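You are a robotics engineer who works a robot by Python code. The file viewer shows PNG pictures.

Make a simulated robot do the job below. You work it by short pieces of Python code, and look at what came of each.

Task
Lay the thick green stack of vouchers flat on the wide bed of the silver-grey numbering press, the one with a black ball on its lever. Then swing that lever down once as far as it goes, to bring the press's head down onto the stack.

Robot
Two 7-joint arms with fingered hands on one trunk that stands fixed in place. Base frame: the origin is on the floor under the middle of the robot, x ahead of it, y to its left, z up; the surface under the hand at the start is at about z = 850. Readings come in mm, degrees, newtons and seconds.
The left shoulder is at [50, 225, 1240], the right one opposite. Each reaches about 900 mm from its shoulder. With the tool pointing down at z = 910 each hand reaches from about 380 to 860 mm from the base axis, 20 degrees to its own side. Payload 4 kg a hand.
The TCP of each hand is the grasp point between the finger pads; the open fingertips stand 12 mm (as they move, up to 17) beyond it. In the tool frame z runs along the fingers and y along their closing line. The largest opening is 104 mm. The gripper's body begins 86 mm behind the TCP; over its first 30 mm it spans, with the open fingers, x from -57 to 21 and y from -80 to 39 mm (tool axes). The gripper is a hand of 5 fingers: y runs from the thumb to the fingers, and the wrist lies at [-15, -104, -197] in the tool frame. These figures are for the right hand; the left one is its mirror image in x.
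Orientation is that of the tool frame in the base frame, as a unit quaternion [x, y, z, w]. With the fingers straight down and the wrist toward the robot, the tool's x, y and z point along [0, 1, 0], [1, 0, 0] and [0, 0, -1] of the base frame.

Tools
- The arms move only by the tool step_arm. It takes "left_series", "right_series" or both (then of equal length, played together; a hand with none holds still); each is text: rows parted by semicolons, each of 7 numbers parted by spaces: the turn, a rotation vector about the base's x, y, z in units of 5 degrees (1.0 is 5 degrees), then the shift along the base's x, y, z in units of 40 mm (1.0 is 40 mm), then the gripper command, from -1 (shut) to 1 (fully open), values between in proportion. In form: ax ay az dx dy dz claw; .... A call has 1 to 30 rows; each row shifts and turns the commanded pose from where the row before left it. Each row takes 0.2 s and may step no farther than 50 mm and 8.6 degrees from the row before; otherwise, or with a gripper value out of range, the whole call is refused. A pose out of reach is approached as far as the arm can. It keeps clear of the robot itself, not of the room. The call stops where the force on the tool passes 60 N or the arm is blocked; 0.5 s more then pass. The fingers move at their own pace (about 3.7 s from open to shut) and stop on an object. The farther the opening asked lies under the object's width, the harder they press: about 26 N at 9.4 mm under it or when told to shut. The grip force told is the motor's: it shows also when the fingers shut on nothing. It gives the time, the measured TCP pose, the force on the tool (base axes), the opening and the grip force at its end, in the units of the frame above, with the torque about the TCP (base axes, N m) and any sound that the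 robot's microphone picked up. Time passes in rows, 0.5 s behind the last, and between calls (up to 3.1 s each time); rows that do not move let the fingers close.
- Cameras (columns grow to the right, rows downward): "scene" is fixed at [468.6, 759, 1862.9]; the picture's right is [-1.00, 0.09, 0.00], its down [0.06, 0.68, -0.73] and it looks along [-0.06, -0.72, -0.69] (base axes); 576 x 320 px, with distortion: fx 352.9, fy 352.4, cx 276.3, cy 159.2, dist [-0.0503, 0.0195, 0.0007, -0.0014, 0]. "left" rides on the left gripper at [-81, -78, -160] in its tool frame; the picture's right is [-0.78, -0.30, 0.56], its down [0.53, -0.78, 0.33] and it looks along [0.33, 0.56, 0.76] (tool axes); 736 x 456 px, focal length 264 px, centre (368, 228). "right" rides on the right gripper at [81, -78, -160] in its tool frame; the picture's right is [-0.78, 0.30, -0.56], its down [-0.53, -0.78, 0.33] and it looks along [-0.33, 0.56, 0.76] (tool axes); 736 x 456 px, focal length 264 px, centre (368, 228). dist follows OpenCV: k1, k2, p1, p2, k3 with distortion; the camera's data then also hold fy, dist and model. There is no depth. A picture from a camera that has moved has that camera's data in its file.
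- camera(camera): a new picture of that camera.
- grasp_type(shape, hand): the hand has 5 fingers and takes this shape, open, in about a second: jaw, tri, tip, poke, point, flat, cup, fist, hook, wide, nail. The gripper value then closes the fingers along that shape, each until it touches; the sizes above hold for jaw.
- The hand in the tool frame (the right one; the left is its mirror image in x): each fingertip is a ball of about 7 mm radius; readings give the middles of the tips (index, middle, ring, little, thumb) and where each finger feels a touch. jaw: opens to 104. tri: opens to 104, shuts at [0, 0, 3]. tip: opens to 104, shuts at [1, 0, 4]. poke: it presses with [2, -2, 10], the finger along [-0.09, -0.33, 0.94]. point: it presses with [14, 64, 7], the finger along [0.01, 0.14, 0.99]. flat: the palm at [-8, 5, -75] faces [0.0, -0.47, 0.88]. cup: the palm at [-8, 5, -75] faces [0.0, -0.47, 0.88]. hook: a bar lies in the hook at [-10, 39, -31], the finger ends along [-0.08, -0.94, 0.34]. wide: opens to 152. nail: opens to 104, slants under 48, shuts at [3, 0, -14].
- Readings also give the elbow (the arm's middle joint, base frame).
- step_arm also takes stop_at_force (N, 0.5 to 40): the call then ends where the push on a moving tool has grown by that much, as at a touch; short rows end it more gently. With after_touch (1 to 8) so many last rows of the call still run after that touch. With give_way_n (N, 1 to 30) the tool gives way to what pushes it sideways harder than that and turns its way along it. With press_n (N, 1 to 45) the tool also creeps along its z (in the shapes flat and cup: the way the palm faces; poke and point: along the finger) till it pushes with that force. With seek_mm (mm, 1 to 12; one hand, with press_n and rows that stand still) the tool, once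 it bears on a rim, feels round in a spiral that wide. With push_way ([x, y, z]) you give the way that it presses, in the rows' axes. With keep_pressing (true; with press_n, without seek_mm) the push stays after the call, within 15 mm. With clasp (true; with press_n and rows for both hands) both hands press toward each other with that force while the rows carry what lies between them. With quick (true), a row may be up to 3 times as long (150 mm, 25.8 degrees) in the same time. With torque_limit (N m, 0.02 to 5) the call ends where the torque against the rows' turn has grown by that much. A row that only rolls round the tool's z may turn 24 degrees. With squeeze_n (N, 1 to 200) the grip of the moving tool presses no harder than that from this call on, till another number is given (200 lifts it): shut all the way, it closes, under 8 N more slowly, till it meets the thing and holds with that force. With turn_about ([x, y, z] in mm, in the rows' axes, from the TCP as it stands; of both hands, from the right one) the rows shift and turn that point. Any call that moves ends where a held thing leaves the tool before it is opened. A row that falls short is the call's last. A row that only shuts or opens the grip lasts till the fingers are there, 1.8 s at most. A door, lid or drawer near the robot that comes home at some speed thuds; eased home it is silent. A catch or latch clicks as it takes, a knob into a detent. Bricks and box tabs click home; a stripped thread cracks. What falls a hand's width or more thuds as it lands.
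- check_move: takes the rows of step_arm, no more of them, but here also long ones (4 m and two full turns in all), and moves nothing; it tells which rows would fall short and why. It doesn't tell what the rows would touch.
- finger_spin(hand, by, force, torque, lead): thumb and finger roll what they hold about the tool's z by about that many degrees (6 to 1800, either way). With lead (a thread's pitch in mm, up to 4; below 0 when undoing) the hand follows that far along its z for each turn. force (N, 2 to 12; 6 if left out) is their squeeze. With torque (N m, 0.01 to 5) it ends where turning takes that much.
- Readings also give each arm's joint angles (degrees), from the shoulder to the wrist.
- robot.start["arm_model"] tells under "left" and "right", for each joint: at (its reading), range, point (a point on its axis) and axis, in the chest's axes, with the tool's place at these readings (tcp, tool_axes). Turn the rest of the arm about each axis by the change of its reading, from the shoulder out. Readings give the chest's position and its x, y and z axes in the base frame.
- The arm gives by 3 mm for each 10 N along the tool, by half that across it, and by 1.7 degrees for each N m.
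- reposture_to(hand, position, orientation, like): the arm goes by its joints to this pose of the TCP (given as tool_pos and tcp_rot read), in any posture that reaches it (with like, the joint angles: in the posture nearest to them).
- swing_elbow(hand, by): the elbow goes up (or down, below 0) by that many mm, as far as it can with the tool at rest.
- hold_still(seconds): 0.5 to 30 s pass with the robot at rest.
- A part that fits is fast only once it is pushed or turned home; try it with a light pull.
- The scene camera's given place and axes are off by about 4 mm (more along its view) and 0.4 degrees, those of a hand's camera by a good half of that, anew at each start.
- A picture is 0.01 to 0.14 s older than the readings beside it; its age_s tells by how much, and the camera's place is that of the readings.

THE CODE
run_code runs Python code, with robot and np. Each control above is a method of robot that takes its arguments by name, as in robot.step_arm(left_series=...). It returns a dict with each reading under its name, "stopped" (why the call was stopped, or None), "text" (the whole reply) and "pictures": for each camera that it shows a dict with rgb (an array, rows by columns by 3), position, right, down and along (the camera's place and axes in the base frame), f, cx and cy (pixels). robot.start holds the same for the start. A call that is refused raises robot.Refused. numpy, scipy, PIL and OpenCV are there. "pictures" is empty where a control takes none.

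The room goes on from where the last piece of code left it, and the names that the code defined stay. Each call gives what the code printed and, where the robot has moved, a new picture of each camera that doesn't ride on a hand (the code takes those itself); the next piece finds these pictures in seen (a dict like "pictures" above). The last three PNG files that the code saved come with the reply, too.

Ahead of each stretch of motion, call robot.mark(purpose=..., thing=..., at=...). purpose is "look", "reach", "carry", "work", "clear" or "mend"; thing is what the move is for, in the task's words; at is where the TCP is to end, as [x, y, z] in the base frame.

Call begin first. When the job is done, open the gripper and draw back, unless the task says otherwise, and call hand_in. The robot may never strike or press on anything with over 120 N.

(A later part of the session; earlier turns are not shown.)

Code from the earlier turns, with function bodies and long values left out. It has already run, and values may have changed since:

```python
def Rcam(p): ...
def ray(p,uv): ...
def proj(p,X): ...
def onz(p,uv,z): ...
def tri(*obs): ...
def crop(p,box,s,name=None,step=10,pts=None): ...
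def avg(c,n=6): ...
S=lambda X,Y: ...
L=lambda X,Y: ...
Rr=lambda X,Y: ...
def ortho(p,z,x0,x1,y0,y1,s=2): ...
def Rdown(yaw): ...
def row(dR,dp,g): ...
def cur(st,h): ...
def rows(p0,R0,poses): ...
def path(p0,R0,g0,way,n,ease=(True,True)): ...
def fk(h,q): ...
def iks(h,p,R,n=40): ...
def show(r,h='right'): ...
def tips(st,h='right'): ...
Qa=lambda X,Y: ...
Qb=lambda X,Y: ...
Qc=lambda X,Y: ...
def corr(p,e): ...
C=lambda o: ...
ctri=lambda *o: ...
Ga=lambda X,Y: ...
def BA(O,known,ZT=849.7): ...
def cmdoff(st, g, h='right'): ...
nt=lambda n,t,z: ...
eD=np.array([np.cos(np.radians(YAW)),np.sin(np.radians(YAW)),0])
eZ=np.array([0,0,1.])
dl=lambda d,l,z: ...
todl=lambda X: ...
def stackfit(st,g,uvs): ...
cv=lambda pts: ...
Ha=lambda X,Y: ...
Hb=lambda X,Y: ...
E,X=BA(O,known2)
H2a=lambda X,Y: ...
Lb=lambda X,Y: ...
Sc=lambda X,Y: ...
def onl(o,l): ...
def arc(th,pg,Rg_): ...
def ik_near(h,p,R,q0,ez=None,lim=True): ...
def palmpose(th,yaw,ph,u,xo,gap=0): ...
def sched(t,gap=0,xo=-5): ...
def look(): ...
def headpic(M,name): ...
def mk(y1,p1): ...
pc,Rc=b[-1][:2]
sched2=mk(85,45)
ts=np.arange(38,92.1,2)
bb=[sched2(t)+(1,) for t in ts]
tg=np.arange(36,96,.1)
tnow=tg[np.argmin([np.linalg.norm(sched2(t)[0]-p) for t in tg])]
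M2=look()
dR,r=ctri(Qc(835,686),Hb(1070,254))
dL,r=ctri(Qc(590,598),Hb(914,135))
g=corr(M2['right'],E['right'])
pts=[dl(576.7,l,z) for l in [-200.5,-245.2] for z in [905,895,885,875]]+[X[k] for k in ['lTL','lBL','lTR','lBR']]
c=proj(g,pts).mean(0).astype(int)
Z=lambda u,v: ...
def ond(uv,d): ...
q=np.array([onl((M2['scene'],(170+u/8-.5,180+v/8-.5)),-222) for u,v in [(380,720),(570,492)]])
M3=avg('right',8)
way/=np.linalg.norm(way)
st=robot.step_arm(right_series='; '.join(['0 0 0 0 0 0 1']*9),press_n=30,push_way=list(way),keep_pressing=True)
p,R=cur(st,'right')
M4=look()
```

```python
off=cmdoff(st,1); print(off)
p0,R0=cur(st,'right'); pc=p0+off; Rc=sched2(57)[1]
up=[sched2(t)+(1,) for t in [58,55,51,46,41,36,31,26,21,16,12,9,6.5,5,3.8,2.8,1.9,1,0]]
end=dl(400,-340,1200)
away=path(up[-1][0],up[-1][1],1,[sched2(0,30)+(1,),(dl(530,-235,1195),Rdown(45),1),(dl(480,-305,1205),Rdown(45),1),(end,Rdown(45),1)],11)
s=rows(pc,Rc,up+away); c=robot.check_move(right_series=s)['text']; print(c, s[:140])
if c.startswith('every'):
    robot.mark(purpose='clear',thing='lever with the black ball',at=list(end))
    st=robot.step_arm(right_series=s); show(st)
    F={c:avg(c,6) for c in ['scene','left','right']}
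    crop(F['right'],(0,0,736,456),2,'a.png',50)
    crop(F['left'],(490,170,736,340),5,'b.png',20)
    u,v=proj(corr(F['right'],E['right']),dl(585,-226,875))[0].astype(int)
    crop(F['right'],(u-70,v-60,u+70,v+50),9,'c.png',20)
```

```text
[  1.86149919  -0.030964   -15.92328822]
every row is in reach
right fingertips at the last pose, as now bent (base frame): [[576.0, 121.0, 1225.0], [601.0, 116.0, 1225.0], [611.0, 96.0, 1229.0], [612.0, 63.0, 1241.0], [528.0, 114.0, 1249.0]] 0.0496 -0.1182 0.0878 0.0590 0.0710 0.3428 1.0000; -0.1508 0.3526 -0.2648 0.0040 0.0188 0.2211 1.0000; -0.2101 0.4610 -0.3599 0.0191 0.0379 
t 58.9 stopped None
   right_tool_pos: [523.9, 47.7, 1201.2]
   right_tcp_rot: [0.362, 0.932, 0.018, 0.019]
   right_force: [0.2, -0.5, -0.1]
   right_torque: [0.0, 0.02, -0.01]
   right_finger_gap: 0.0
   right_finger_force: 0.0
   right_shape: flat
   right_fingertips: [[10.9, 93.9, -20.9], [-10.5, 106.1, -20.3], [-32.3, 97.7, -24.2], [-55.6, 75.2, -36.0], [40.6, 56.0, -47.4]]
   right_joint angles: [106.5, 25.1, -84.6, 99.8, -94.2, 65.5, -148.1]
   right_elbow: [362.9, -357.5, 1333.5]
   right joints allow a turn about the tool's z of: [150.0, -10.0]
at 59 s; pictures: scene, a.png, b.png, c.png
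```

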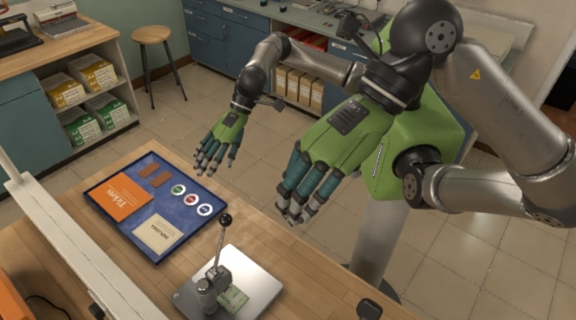

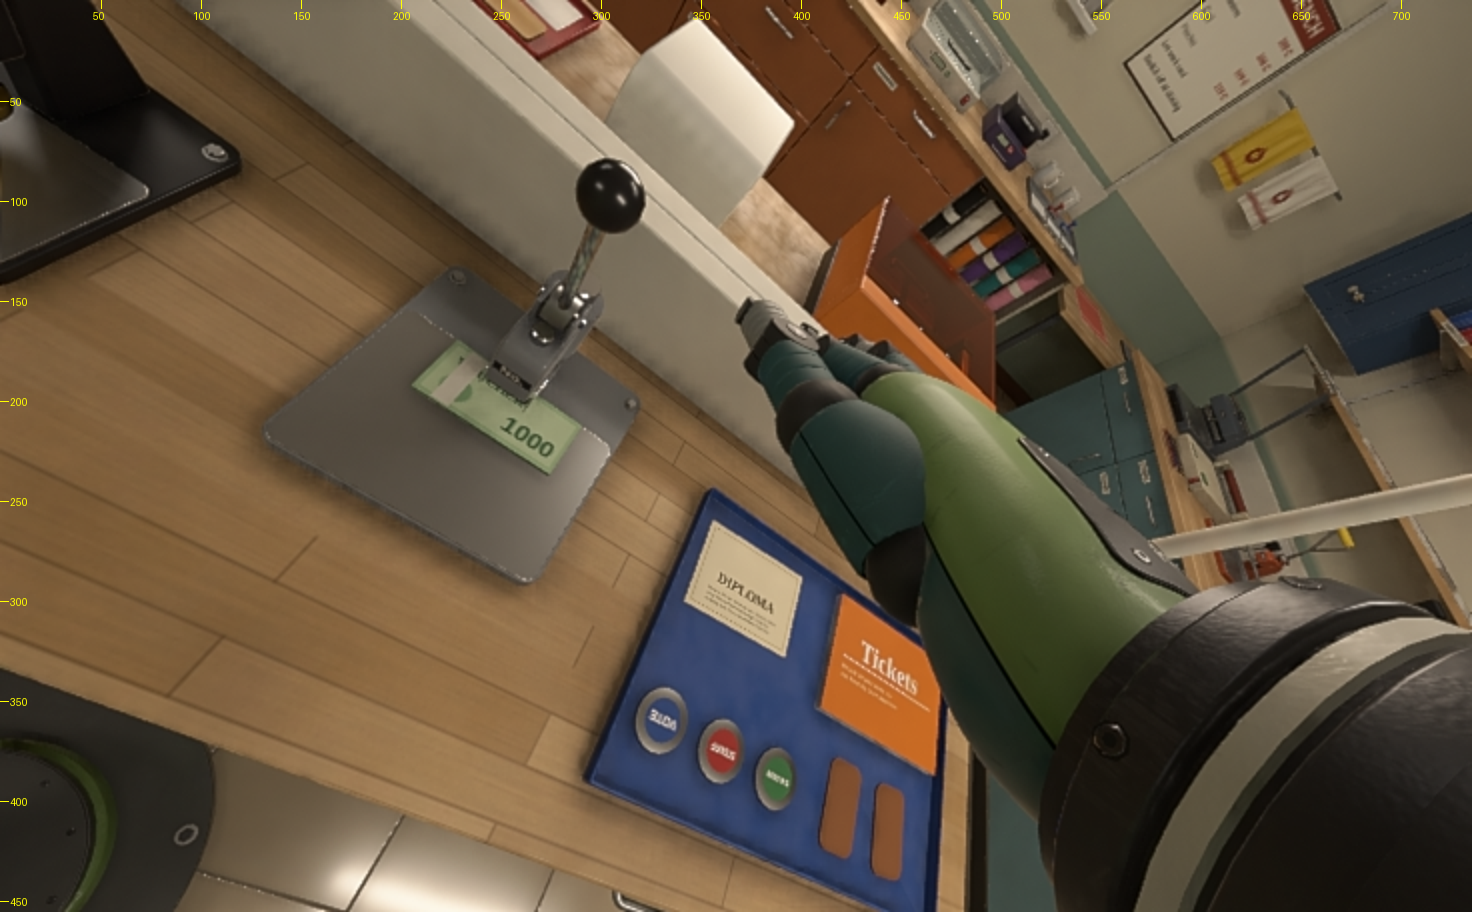

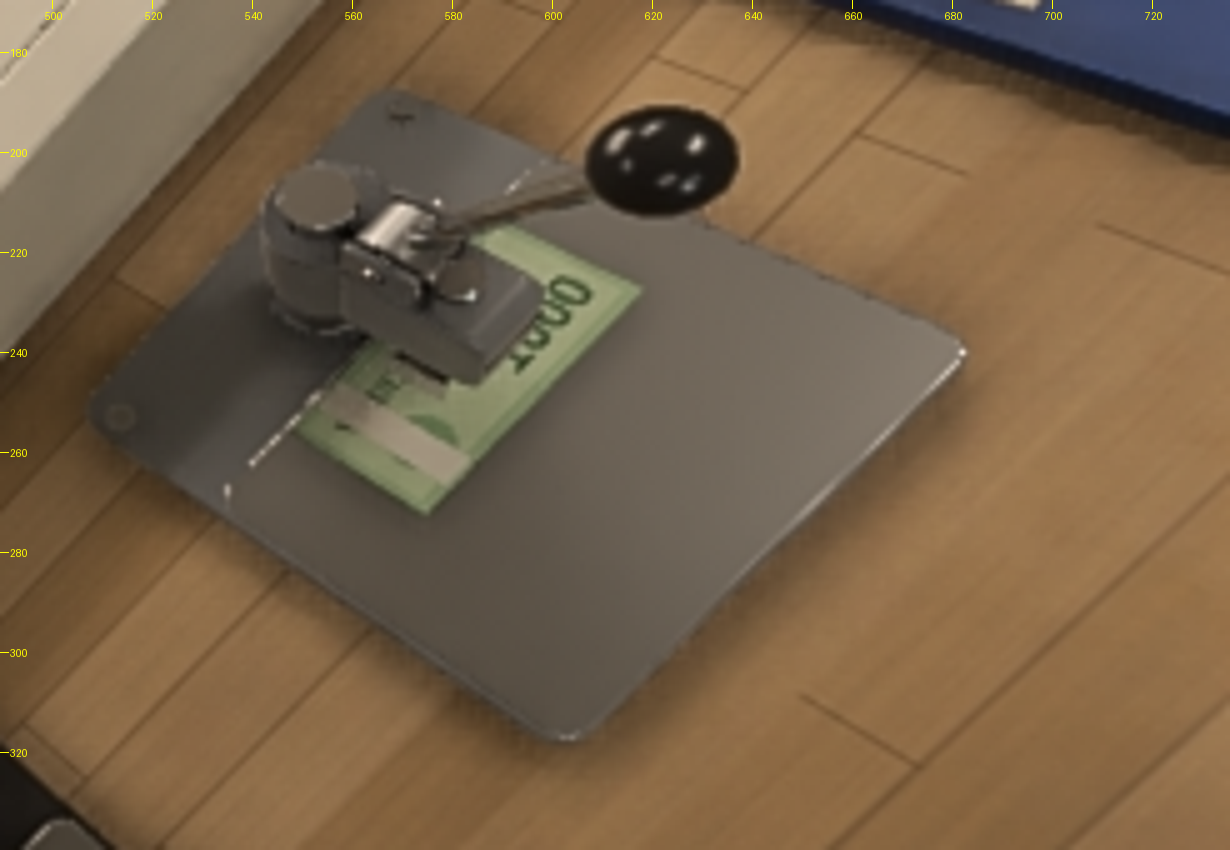

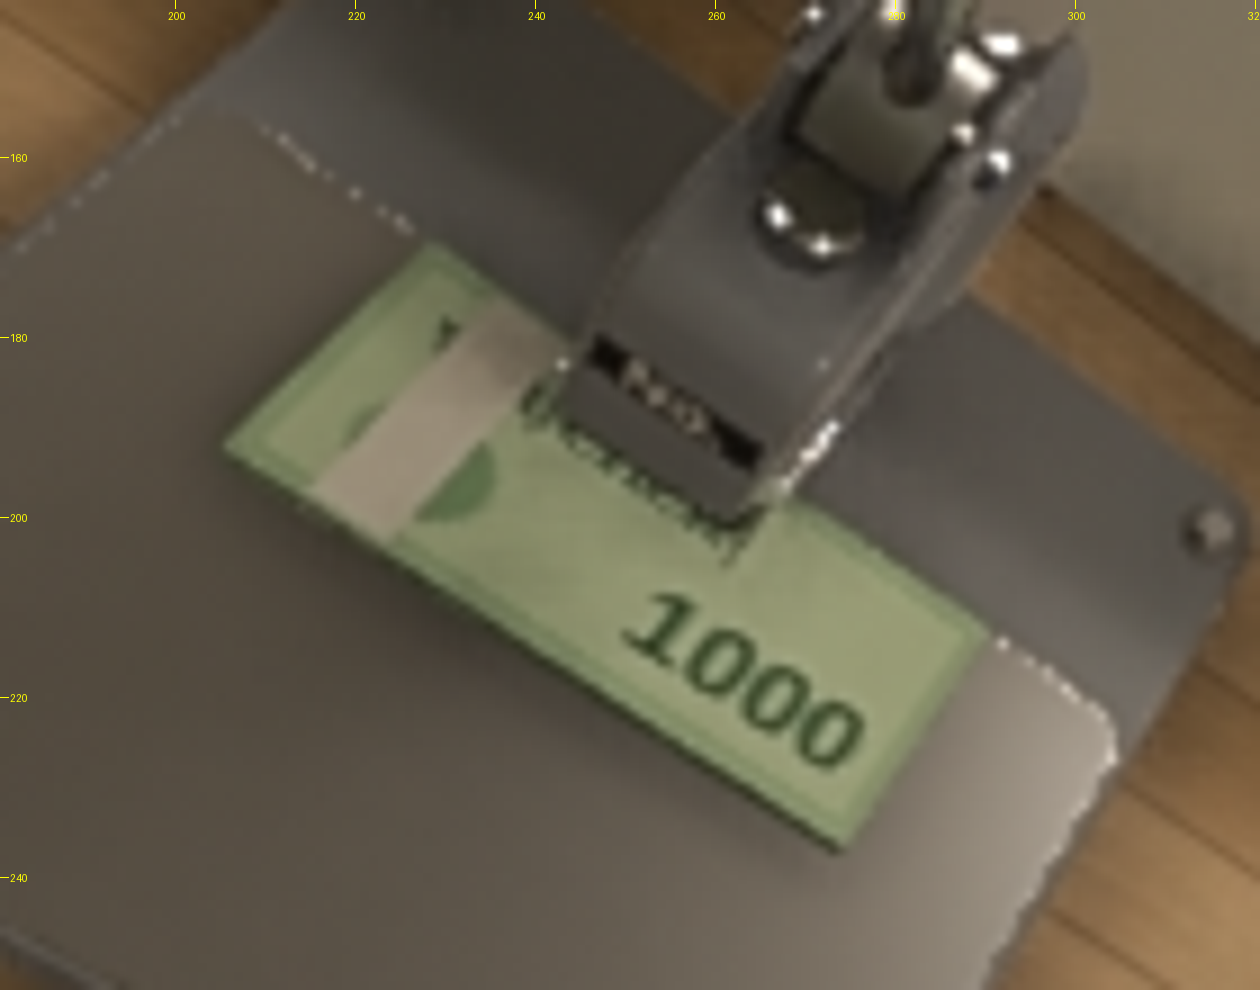

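Request:
hand_in()

```text
Handed in.
```

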